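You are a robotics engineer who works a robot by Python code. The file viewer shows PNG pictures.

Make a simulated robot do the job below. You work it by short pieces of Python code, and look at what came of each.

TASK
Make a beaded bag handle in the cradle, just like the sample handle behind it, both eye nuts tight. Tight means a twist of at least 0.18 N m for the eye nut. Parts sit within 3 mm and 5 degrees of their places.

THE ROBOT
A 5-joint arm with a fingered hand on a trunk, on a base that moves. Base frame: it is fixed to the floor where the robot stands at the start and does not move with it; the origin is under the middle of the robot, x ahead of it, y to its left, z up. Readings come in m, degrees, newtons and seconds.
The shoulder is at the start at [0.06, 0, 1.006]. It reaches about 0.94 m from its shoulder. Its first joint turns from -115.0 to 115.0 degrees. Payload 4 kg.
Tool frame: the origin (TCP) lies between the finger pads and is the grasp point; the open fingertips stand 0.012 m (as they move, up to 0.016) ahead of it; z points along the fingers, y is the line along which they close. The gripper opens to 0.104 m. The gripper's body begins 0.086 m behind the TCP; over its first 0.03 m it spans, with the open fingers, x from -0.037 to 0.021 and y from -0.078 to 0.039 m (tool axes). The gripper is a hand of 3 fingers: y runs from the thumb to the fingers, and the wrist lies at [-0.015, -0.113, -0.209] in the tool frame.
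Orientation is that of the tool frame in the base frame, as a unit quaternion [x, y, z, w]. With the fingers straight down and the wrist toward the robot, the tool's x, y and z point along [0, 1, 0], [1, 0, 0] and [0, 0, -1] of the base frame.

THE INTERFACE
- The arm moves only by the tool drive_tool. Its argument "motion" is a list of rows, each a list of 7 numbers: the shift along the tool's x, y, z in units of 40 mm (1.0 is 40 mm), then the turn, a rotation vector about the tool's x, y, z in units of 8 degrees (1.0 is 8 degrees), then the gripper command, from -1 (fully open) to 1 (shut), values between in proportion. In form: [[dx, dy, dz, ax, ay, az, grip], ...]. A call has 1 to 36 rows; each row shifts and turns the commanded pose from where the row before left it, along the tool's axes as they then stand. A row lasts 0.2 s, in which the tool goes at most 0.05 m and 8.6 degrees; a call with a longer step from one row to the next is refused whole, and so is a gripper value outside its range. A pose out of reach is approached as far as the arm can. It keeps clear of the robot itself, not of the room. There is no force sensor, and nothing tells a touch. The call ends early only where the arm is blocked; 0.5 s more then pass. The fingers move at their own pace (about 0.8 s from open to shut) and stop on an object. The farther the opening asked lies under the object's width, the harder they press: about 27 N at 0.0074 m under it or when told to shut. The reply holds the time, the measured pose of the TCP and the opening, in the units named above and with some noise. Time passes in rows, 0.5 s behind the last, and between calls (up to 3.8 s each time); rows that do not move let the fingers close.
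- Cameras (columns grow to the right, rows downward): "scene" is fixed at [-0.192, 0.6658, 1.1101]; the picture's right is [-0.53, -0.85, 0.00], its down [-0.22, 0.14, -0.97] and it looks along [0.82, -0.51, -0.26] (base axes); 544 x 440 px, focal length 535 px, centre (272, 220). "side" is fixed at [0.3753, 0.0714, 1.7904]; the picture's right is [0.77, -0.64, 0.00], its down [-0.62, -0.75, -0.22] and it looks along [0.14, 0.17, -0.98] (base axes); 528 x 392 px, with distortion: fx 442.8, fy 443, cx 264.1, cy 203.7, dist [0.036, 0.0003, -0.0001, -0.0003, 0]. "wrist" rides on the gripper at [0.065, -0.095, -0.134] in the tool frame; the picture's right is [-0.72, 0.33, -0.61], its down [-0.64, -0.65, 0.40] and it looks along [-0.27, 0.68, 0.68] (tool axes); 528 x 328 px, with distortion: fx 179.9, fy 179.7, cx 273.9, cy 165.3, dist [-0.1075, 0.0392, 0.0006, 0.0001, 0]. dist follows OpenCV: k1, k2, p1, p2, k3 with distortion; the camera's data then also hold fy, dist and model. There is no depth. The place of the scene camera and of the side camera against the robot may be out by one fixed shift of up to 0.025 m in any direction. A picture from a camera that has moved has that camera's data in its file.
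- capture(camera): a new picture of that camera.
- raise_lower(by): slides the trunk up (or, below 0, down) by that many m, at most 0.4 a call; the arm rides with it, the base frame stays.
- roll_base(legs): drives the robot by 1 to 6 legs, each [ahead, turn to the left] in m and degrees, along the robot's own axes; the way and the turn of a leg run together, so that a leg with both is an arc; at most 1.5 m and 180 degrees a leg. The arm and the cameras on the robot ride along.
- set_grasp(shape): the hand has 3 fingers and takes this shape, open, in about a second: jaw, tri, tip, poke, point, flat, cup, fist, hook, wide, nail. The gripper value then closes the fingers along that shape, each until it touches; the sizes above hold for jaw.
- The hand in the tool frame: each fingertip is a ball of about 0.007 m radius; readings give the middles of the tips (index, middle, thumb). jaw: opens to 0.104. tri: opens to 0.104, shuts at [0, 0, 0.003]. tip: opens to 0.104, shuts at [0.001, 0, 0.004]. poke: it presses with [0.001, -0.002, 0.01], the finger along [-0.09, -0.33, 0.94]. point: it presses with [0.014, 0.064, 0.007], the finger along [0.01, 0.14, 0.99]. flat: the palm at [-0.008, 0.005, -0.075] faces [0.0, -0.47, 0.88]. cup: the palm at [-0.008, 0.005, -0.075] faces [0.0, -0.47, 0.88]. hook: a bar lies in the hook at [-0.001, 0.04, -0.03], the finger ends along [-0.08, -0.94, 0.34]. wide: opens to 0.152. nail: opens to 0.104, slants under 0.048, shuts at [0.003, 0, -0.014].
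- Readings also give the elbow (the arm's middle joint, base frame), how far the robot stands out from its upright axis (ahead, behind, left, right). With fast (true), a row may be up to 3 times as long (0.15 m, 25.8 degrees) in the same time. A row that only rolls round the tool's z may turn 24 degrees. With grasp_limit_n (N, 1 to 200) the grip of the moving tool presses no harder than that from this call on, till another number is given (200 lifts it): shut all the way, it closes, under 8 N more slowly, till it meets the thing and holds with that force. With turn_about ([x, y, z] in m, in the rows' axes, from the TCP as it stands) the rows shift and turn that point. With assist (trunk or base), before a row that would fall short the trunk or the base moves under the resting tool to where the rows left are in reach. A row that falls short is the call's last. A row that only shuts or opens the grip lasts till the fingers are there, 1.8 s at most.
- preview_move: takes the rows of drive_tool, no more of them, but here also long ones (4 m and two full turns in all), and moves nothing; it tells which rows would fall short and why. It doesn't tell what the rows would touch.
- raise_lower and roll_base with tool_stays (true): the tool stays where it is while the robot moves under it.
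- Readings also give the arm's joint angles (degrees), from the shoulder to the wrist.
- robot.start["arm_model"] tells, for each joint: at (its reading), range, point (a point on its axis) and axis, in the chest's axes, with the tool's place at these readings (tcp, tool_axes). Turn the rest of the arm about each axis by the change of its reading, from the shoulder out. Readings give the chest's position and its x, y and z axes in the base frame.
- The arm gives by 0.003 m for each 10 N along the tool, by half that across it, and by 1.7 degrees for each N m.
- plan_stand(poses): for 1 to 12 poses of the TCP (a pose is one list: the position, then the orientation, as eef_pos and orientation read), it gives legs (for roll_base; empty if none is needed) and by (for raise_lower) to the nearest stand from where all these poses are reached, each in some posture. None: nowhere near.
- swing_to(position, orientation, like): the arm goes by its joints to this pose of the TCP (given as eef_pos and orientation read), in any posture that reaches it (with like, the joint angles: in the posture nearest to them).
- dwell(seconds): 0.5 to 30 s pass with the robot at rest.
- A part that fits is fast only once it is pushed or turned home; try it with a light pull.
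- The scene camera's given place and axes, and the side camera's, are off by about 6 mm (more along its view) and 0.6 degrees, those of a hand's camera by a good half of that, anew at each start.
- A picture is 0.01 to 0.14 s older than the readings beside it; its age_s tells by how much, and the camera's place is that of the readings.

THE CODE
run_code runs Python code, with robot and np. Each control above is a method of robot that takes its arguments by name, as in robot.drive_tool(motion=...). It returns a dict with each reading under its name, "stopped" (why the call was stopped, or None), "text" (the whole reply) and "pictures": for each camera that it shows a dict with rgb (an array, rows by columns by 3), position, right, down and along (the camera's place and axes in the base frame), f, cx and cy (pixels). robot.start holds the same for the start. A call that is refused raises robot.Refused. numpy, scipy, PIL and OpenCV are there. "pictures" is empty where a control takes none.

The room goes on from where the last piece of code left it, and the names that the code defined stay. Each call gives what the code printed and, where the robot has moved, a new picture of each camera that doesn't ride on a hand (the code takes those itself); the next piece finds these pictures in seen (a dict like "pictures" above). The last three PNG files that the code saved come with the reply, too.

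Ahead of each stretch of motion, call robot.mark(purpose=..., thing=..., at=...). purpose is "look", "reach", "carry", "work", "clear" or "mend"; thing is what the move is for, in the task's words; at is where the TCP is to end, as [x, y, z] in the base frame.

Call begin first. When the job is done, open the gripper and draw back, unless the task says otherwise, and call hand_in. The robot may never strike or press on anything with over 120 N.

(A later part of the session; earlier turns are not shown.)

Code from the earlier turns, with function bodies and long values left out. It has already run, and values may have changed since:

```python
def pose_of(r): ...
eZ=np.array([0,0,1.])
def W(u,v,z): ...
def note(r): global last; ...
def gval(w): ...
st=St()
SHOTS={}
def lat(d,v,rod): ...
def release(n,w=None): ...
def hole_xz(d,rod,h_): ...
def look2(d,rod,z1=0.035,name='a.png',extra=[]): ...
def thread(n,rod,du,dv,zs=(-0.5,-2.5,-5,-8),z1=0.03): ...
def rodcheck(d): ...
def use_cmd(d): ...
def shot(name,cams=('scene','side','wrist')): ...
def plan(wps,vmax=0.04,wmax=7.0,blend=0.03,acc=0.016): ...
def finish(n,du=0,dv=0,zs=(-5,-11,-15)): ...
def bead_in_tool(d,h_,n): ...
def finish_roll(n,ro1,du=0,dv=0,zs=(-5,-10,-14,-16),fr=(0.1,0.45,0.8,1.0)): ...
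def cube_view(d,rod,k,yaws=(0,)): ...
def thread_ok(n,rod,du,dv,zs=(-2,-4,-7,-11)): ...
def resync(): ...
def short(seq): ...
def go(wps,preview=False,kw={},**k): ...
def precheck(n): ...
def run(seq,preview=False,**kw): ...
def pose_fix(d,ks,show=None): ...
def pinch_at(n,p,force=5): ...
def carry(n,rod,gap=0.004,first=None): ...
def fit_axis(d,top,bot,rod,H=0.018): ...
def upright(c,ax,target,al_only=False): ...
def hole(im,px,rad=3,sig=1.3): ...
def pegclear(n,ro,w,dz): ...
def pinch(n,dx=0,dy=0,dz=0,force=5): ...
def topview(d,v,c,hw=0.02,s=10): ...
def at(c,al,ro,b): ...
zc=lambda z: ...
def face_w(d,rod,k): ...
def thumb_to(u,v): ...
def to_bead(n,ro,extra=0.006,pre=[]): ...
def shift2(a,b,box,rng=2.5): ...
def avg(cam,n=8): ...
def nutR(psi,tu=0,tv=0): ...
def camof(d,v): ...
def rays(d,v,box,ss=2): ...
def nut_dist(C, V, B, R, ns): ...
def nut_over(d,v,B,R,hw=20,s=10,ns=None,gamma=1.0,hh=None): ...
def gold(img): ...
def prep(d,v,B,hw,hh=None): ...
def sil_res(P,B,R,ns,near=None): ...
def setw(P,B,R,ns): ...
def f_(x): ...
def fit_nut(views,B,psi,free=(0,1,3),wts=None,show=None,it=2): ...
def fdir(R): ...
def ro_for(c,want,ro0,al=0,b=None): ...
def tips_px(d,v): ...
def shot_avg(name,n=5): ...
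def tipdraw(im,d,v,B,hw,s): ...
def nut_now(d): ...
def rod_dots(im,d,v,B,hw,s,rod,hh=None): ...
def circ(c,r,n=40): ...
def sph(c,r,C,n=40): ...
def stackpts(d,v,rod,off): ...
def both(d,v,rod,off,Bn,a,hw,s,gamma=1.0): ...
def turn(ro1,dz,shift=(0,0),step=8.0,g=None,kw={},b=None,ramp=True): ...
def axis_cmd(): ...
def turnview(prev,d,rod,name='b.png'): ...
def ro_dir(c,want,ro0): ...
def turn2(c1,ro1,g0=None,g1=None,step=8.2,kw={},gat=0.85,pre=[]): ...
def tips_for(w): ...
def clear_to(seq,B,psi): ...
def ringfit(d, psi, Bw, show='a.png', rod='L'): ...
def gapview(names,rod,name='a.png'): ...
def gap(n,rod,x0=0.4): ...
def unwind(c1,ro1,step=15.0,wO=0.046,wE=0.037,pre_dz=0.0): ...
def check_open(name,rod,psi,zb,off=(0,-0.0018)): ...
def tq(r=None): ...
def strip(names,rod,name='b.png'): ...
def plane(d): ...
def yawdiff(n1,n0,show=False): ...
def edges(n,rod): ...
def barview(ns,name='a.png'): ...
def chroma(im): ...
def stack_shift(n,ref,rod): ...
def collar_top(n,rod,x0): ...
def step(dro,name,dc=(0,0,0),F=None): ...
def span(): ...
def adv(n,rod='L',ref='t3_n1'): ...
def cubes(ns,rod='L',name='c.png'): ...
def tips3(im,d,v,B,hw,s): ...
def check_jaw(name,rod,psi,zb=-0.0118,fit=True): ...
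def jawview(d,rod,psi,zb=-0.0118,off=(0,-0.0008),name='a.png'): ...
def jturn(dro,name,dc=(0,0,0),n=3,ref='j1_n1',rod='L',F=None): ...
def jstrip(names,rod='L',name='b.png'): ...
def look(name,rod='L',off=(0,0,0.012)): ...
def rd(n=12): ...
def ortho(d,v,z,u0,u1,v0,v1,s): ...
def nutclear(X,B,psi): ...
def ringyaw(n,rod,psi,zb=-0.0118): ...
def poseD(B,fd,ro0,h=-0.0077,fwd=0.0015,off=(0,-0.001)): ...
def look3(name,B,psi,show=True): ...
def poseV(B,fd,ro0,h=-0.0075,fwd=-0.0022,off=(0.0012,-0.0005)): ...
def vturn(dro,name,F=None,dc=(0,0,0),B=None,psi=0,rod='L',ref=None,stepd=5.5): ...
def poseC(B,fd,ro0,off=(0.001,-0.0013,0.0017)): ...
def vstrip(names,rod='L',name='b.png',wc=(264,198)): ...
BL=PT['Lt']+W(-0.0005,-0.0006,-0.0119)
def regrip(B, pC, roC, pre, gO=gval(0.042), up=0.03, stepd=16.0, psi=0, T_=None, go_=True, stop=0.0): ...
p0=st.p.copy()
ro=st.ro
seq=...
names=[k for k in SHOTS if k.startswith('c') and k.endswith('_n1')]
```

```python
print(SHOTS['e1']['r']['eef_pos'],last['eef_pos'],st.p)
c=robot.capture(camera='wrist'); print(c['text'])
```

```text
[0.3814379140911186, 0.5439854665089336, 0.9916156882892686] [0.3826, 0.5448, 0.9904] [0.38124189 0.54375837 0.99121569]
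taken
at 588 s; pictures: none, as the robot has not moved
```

```python
bV2=np.array([-0.003,0.0100,0.0057])
robot.mark(purpose="work",thing="left eye nut",at=st.p.tolist())
d=vturn(18,'e2',F=16,dc=(-1.8,1.4,0),psi=-82,stepd=5)
vstrip(['e1','e2'])
```

```text
t 589.7 uvz [-0.0697  0.662   0.9903] open 0.0084 q [-98.3, 58.6, 0.0, 55.9, 0.0, 65.4, -29.8] stop None
  err mm [ 0.5  0.3 -0.9] deg [ 0.22 -0.01  0.33] rows 5 tips [[0.0013, 0.0074, 0.0015], [-0.0085, -0.0024, -0.058], [-0.0009, -0.0092, 0.002]]
  yaw lag 0.33  q5 lag 0.23  span 16.6  tips x 1.3 -0.9  fingers dir 128.2
tips in ring frame (s,n,h) [[1.4, -4.9, 4.8], [-27.7, -10.6, 58.2], [12.0, 3.8, 14.4]] axis in tool (readings) [-3.7 14.4 12.9]
[array([-0.04, -1.28]), array([1.1 , 0.13])]
at 590 s; pictures: scene, side, a.png, b.png
```

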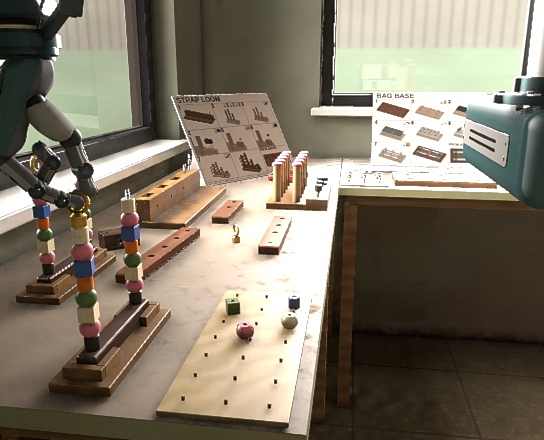

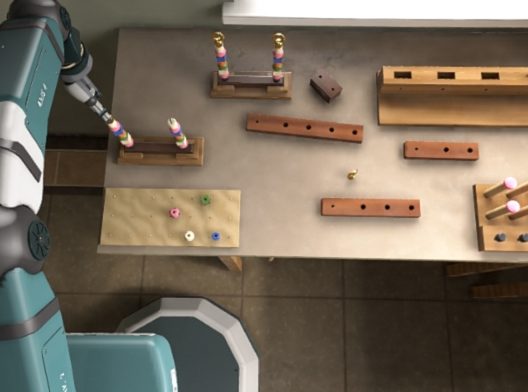

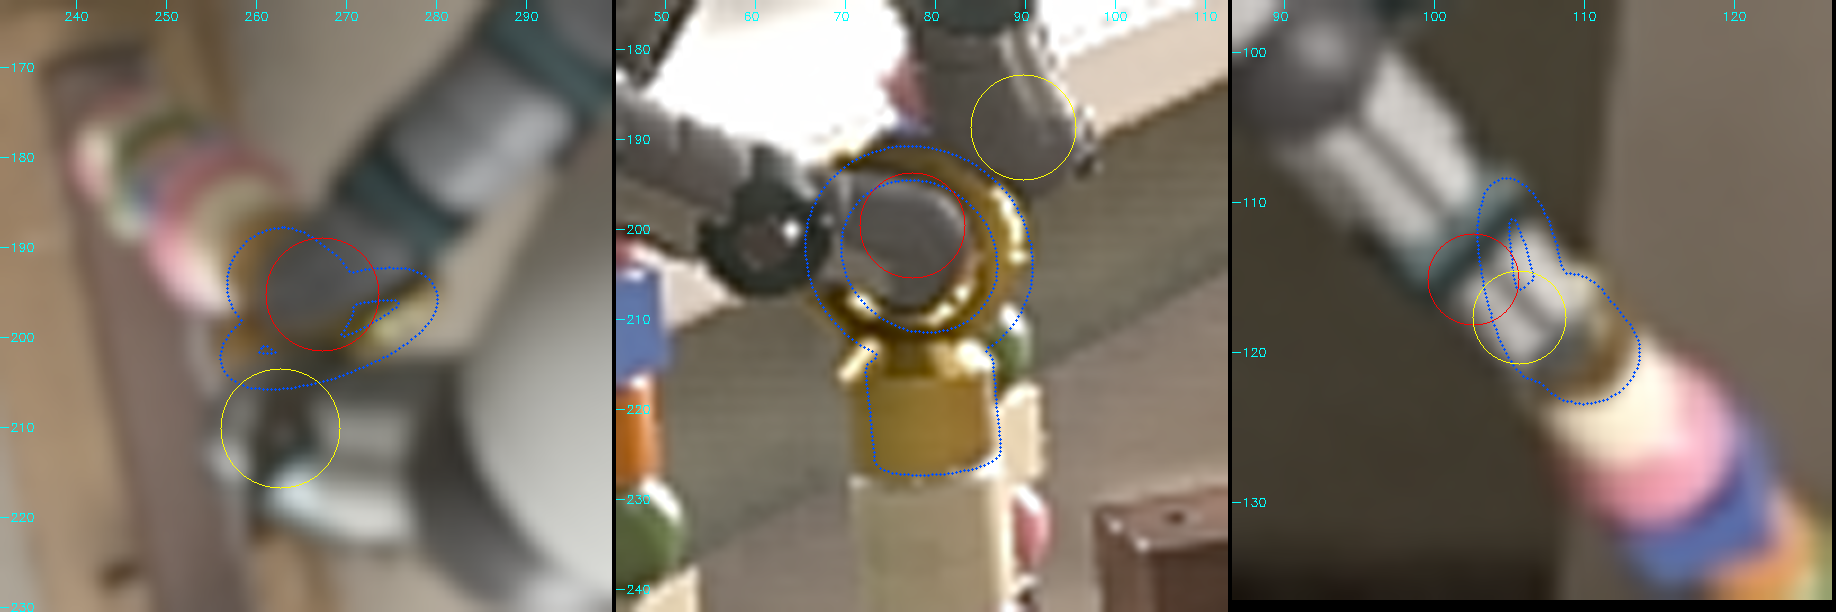

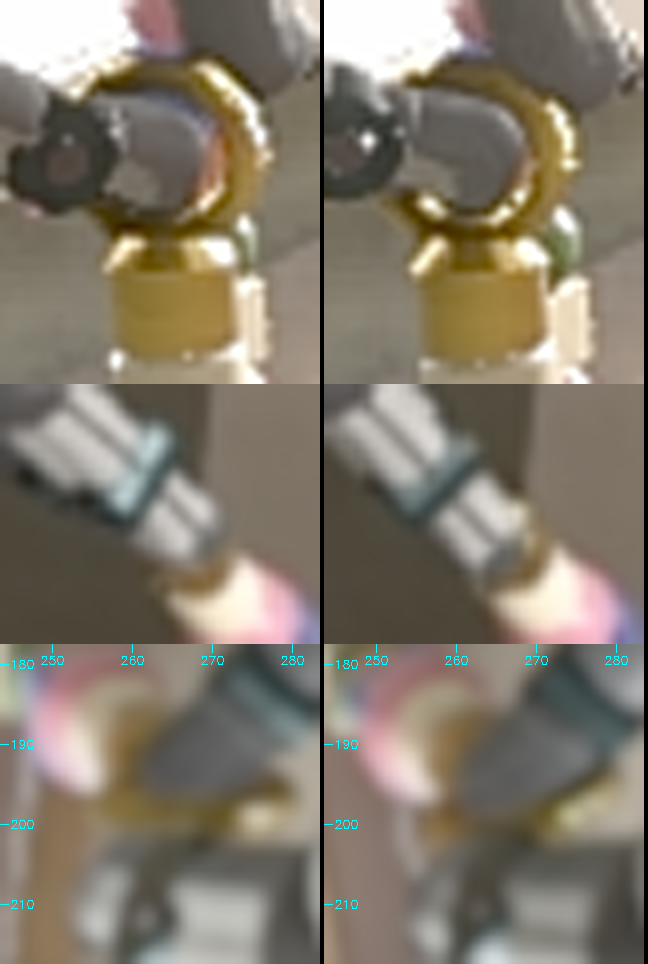

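```python
vstrip(['c2_n1','c3_n1','c5_n1','c6_n1','e2'])
```

```text
at 590 s; pictures: b.png
```

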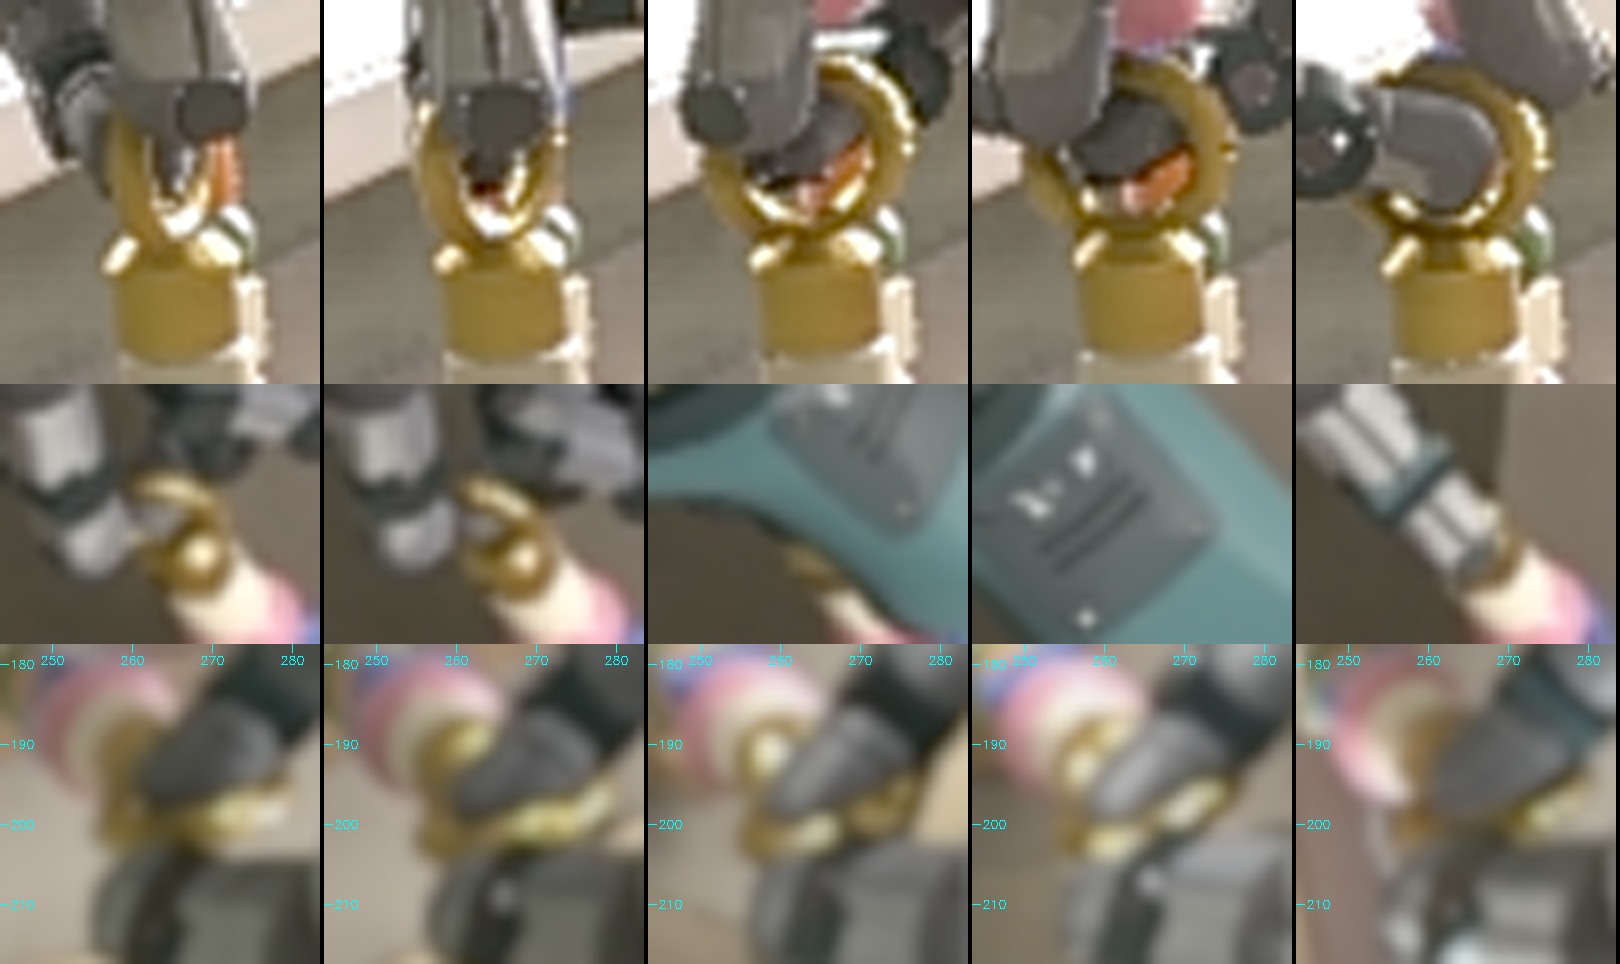

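```python
bV2=np.array([-0.002,0.0085,0.0065])
d=vturn(6,'e3',F=26,dc=(0.8,-0.9,-0.7),psi=-82,stepd=3)
vstrip(['c6_n1','e2','e3'])
```

```text
t 590.8 uvz [-0.0712  0.6621  0.9895] open 0.0062 q [-97.9, 58.5, 0.0, 56.0, 0.0, 65.4, -23.9] stop None
  err mm [-1.4  1.3 -1. ] deg [0.14 0.09 0.27] rows 3 tips [[0.0019, 0.0059, 0.0017], [-0.008, -0.0032, -0.058], [-0.0014, -0.0078, 0.0022]]
  yaw lag 0.27  q5 lag 0.33  span 13.7  tips x 1.9 -1.4  fingers dir 121.8
tips in ring frame (s,n,h) [[2.2, -6.0, 4.7], [-28.0, -8.5, 57.9], [11.2, 1.6, 12.6]] axis in tool (readings) [-4.5 13.6 12.5]
[array([-0.04, -0.89]), array([0.63, 0.83])]
at 591 s; pictures: scene, side, a.png, b.png
```

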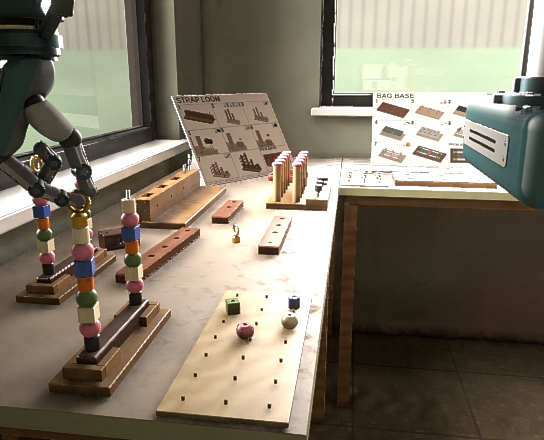

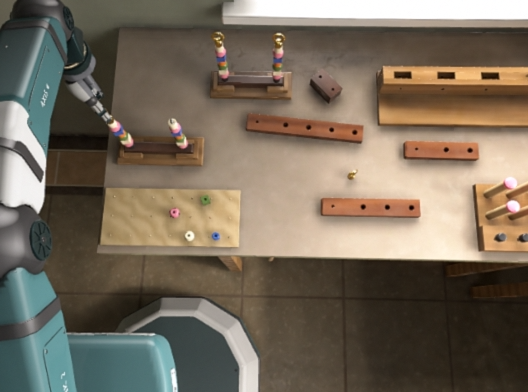

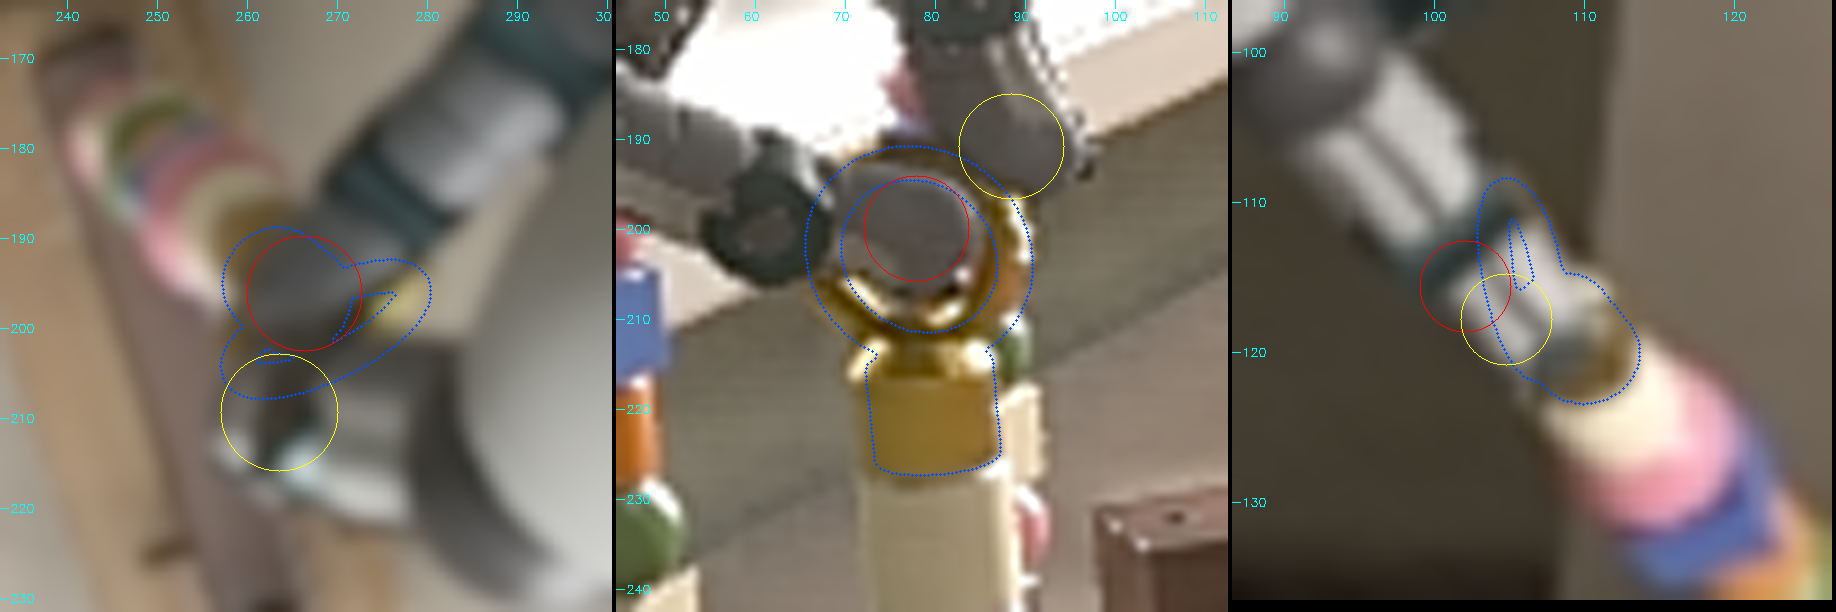

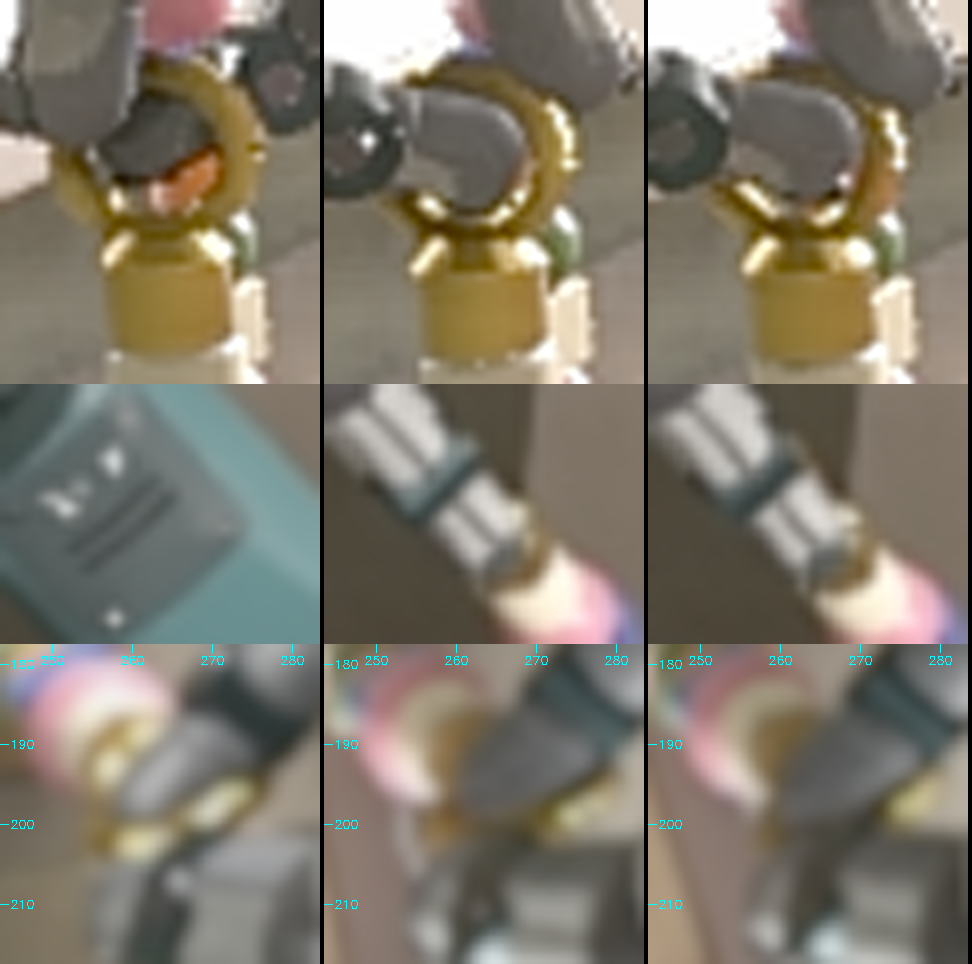

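```python
print(yawdiff('e2','e1')); print(yawdiff('e3','e2'))
d=vturn(7,'e4',dc=(0.6,-0.6,-0.2),psi=-82,stepd=3.5,ref='e3')
vstrip(['c6_n1','e2','e3','e4'])
```

```text
yaw 0.28 tilt [0.01 0.04] shift [ 0.6 -1.4 -0.9] n 51 med 0.38
yaw 0.18 tilt [-0.01  0.01] shift [-0.1 -0.5  0.8] n 46 med 0.27
t 591.9 uvz [-0.0713  0.6619  0.9894] open 0.0056 q [-97.5, 58.2, 0.0, 56.7, 0.0, 64.8, -17.0] stop None
  err mm [-1.6  1.6 -0.9] deg [0.3  0.04 0.47] rows 3 tips [[0.0022, 0.0051, 0.0015], [-0.0076, -0.0028, -0.059], [-0.003, -0.0092, 0.002]]
  yaw lag 0.47  q5 lag 0.43  span 14.3  tips x 2.2 -3.0  fingers dir 114.4
tips in ring frame (s,n,h) [[2.6, -5.9, 5.3], [-29.1, -5.0, 58.4], [12.4, 2.4, 13.5]] axis in tool (readings) [-4.2 14.1 12. ]
[array([ 0.13, -0.52]), array([0.22, 0.91])]
yaw 0.15 tilt [0.5  0.09] shift [ 0.3 -2.2  0.3] n 65 med 0.31
at 592 s; pictures: scene, side, a.png, b.png
```

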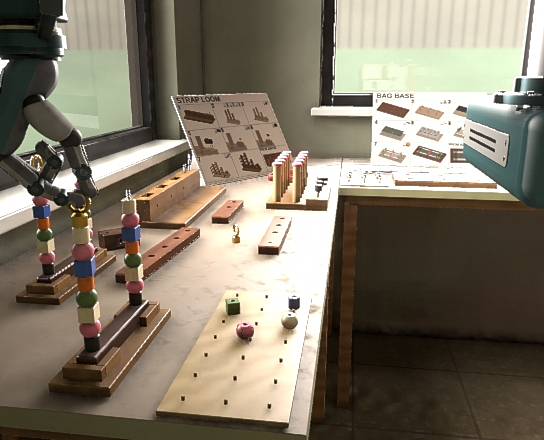

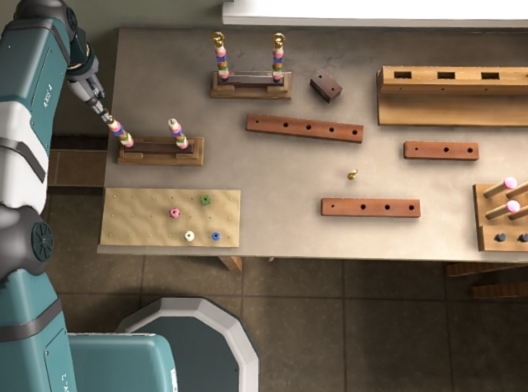

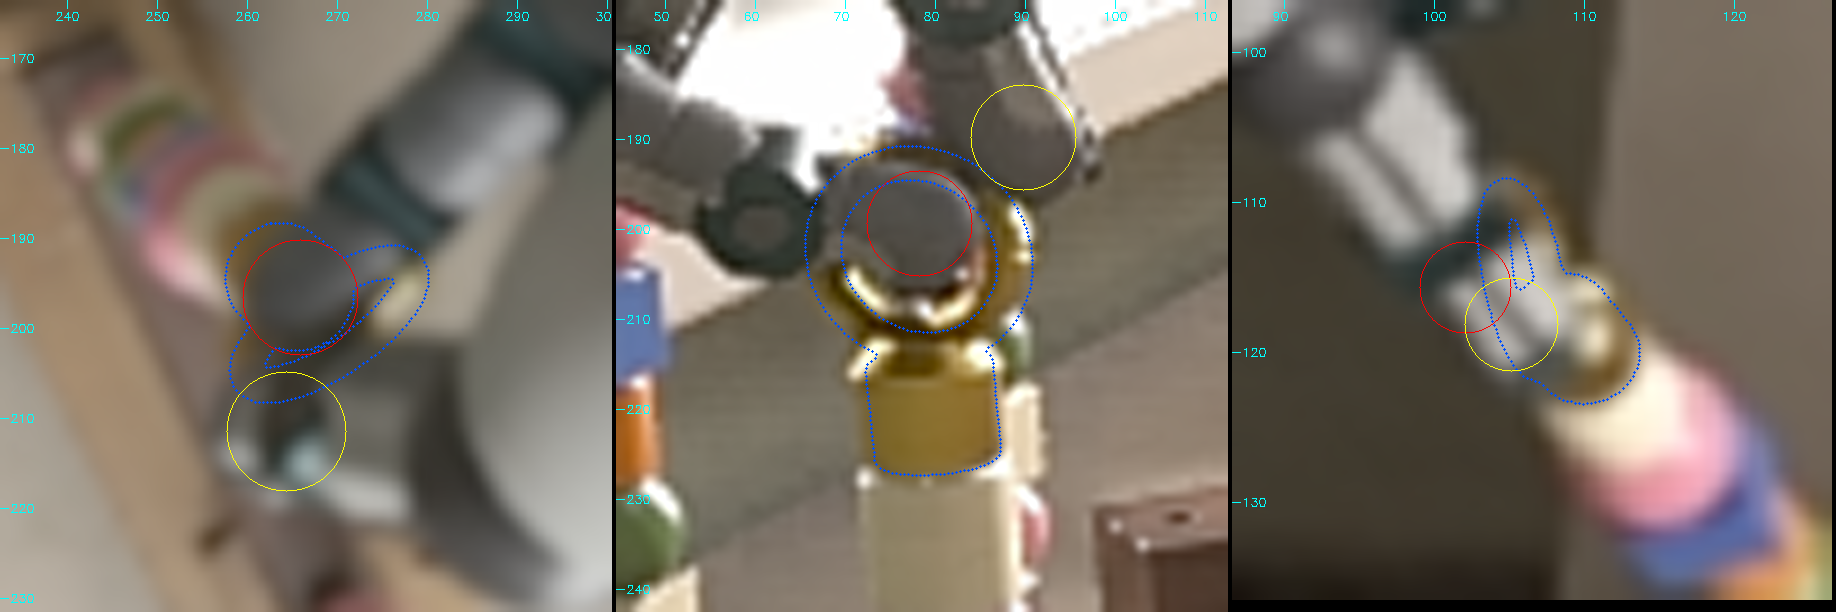

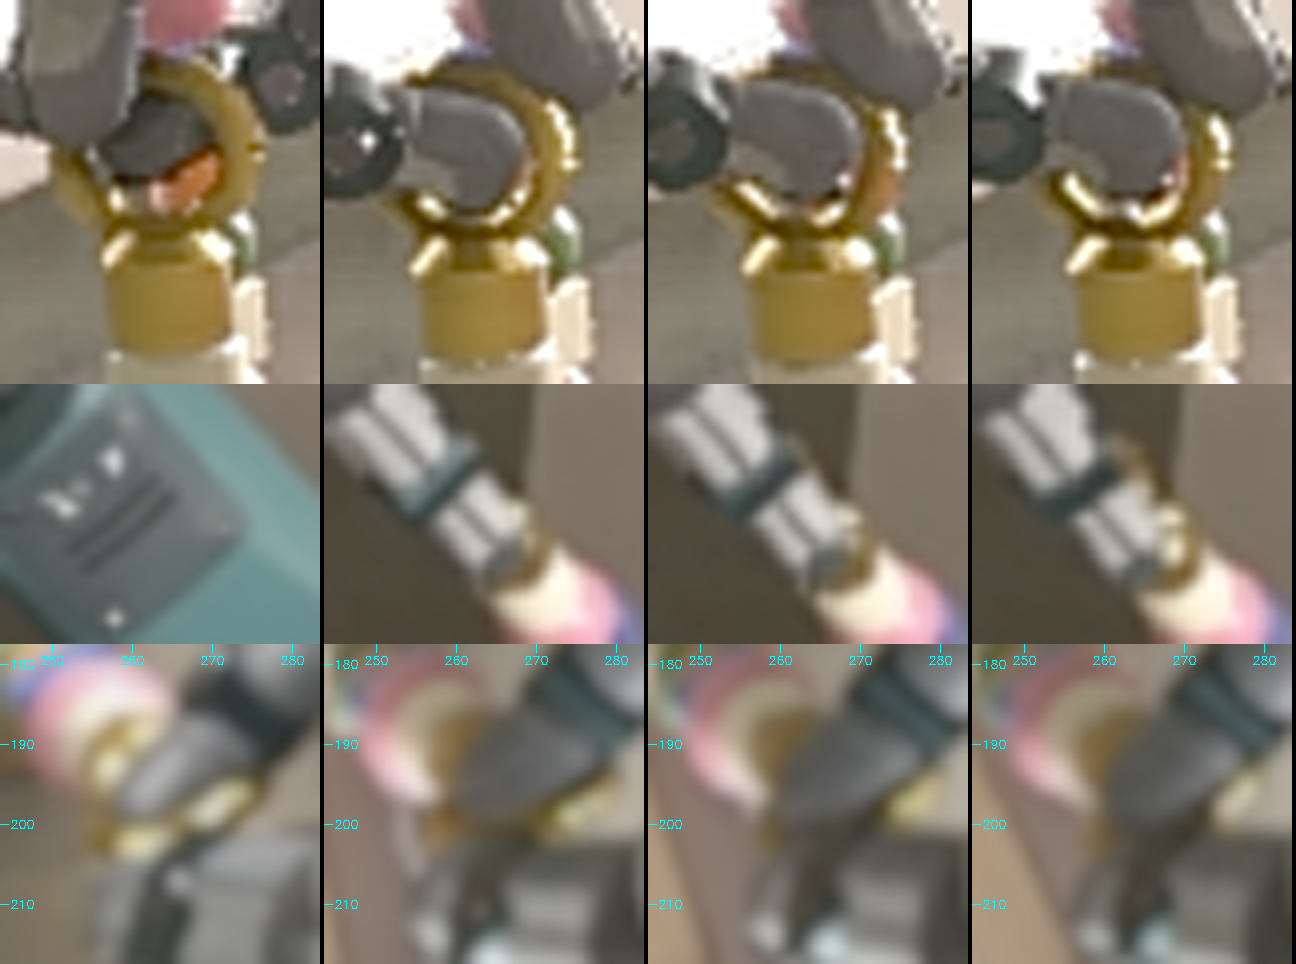

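```python
bV2=np.array([-0.002,0.0080,0.0065])
d=vturn(6,'e5',dc=(0.3,-0.3,-0.3),psi=-82,stepd=3.0,ref='e4')
vstrip(['e2','e3','e4','e5'])
```

```text
t 593.0 uvz [-0.0691  0.661   0.9885] open 0.0053 q [-97.1, 58.1, 0.0, 57.3, 0.0, 64.6, -10.7] stop None
  err mm [ 0.6  0.9 -1.5] deg [0.14 0.01 0.07] rows 3 tips [[0.004, -0.0064, -0.0026], [-0.0076, -0.0028, -0.059], [0.0123, 0.011, -0.006]]
  yaw lag 0.07  q5 lag 0.13  span -17.4  tips x 4.0 12.3  fingers dir 108.0
tips in ring frame (s,n,h) [[10.4, -4.1, 14.6], [-27.9, 0.9, 57.5], [-3.9, -15.1, 6.8]] axis in tool (readings) [-1.9 15.1 10.1]
[array([4.03, 5.12]), array([1.62, 5.72])]
yaw -0.27 tilt [-0.09 -0.05] shift [ 0.1 -1.1 -1.6] n 64 med 0.36
at 593 s; pictures: scene, side, a.png, b.png
```

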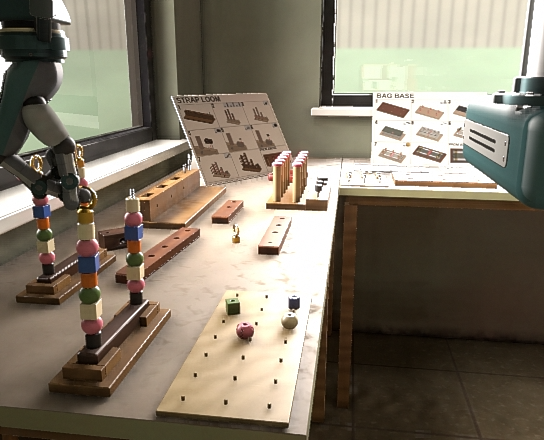

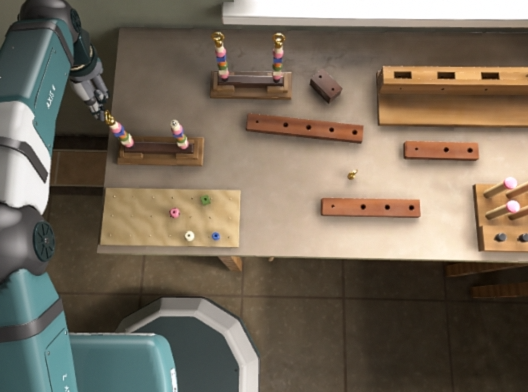

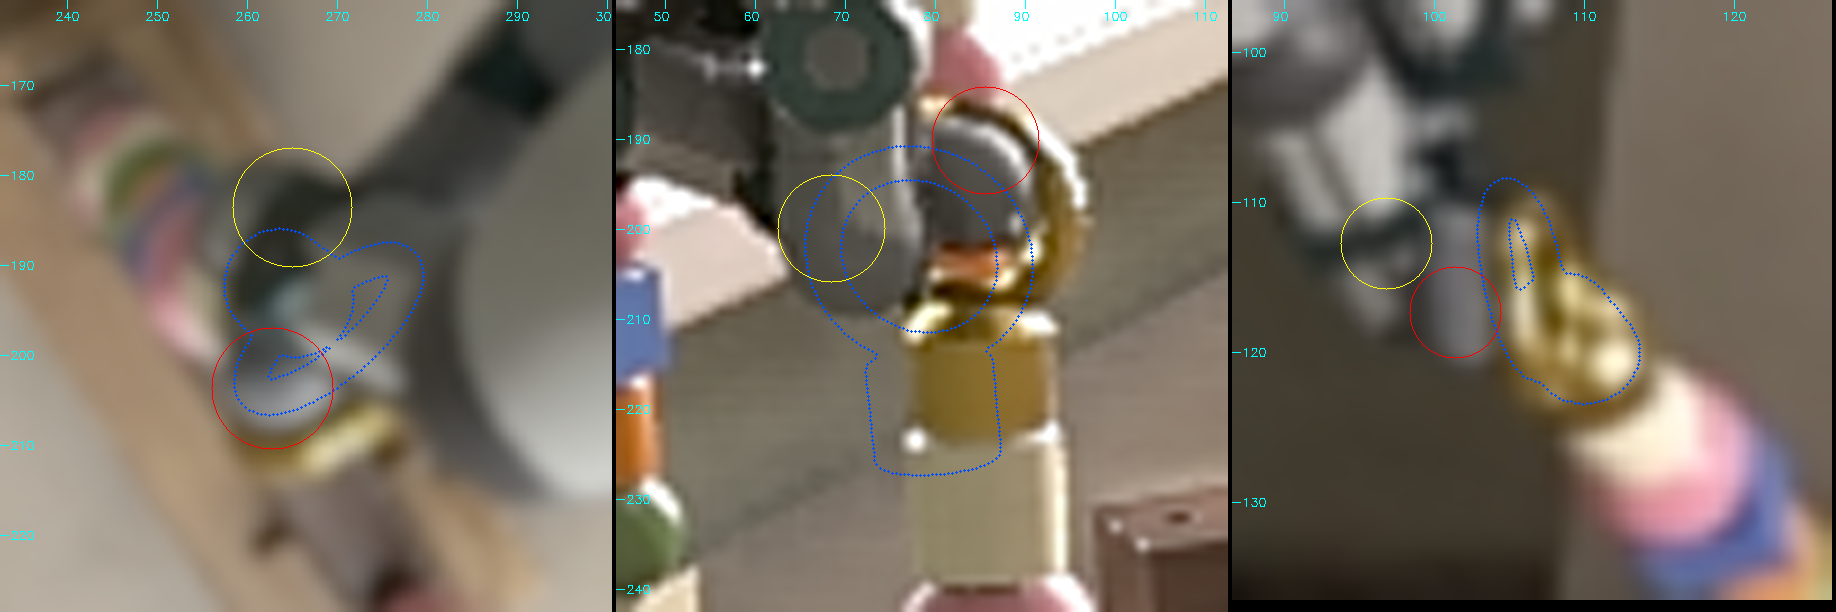

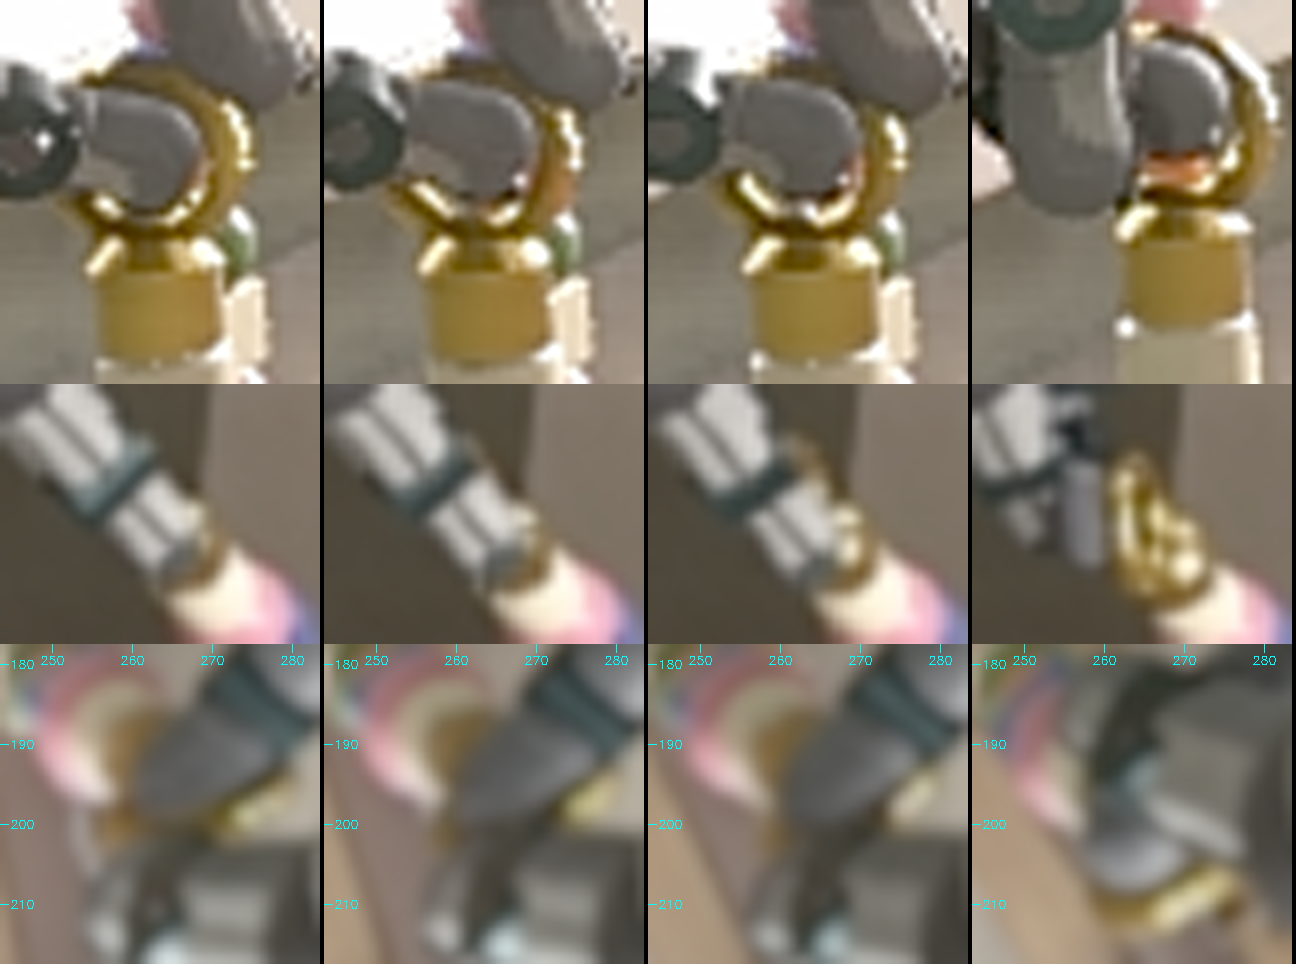

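```python
robot.mark(purpose="mend",thing="left eye nut",at=(st.p+W(-0.002,0,0)).tolist())
c0=st.p+st.R@bV2; ro0=st.ro
seq=[(at(c0+W(-0.002,0,0.0)*x,0,ro0-16*x,bV2),0,ro0-16*x,gval(w)) for x,w in[(0.15,0.006),(0.45,0.014),(0.8,0.024),(1.0,0.036),(1.0,0.036)]]
print(short(seq)); r=run(seq); tq()
d=look3('e6',BL,-82); print([np.round(stack_shift('e6','u7_n1',r_),2) for r_ in 'LR'])
vstrip(['e0','e4','e6'])
```

```text
None
t 594.8 uvz [-0.0718  0.661   0.9897] open 0.0403 q [-98.2, 58.2, 0.0, 56.8, 0.0, 64.8, -26.6] stop None
  err mm [-1.   1.2 -0.3] deg [0.15 0.02 0.03] rows 5 tips [[0.0, 0.0321, 0.0035], [-0.0089, -0.0049, -0.047], [-0.0001, -0.0257, 0.0028]]
  yaw lag 0.03  q5 lag 0.03  span 57.8  tips x 0.0 -0.1  fingers dir 125.1
tips in ring frame (s,n,h) [[-15.2, -14.2, -12.3], [-20.0, -6.7, 50.3], [25.5, 6.7, 23.1]] axis in tool (readings) [-5.7 13.9 12.5]
[array([0.29, 0.53]), array([0.38, 1.15])]
at 596 s; pictures: scene, side, a.png, b.png
```

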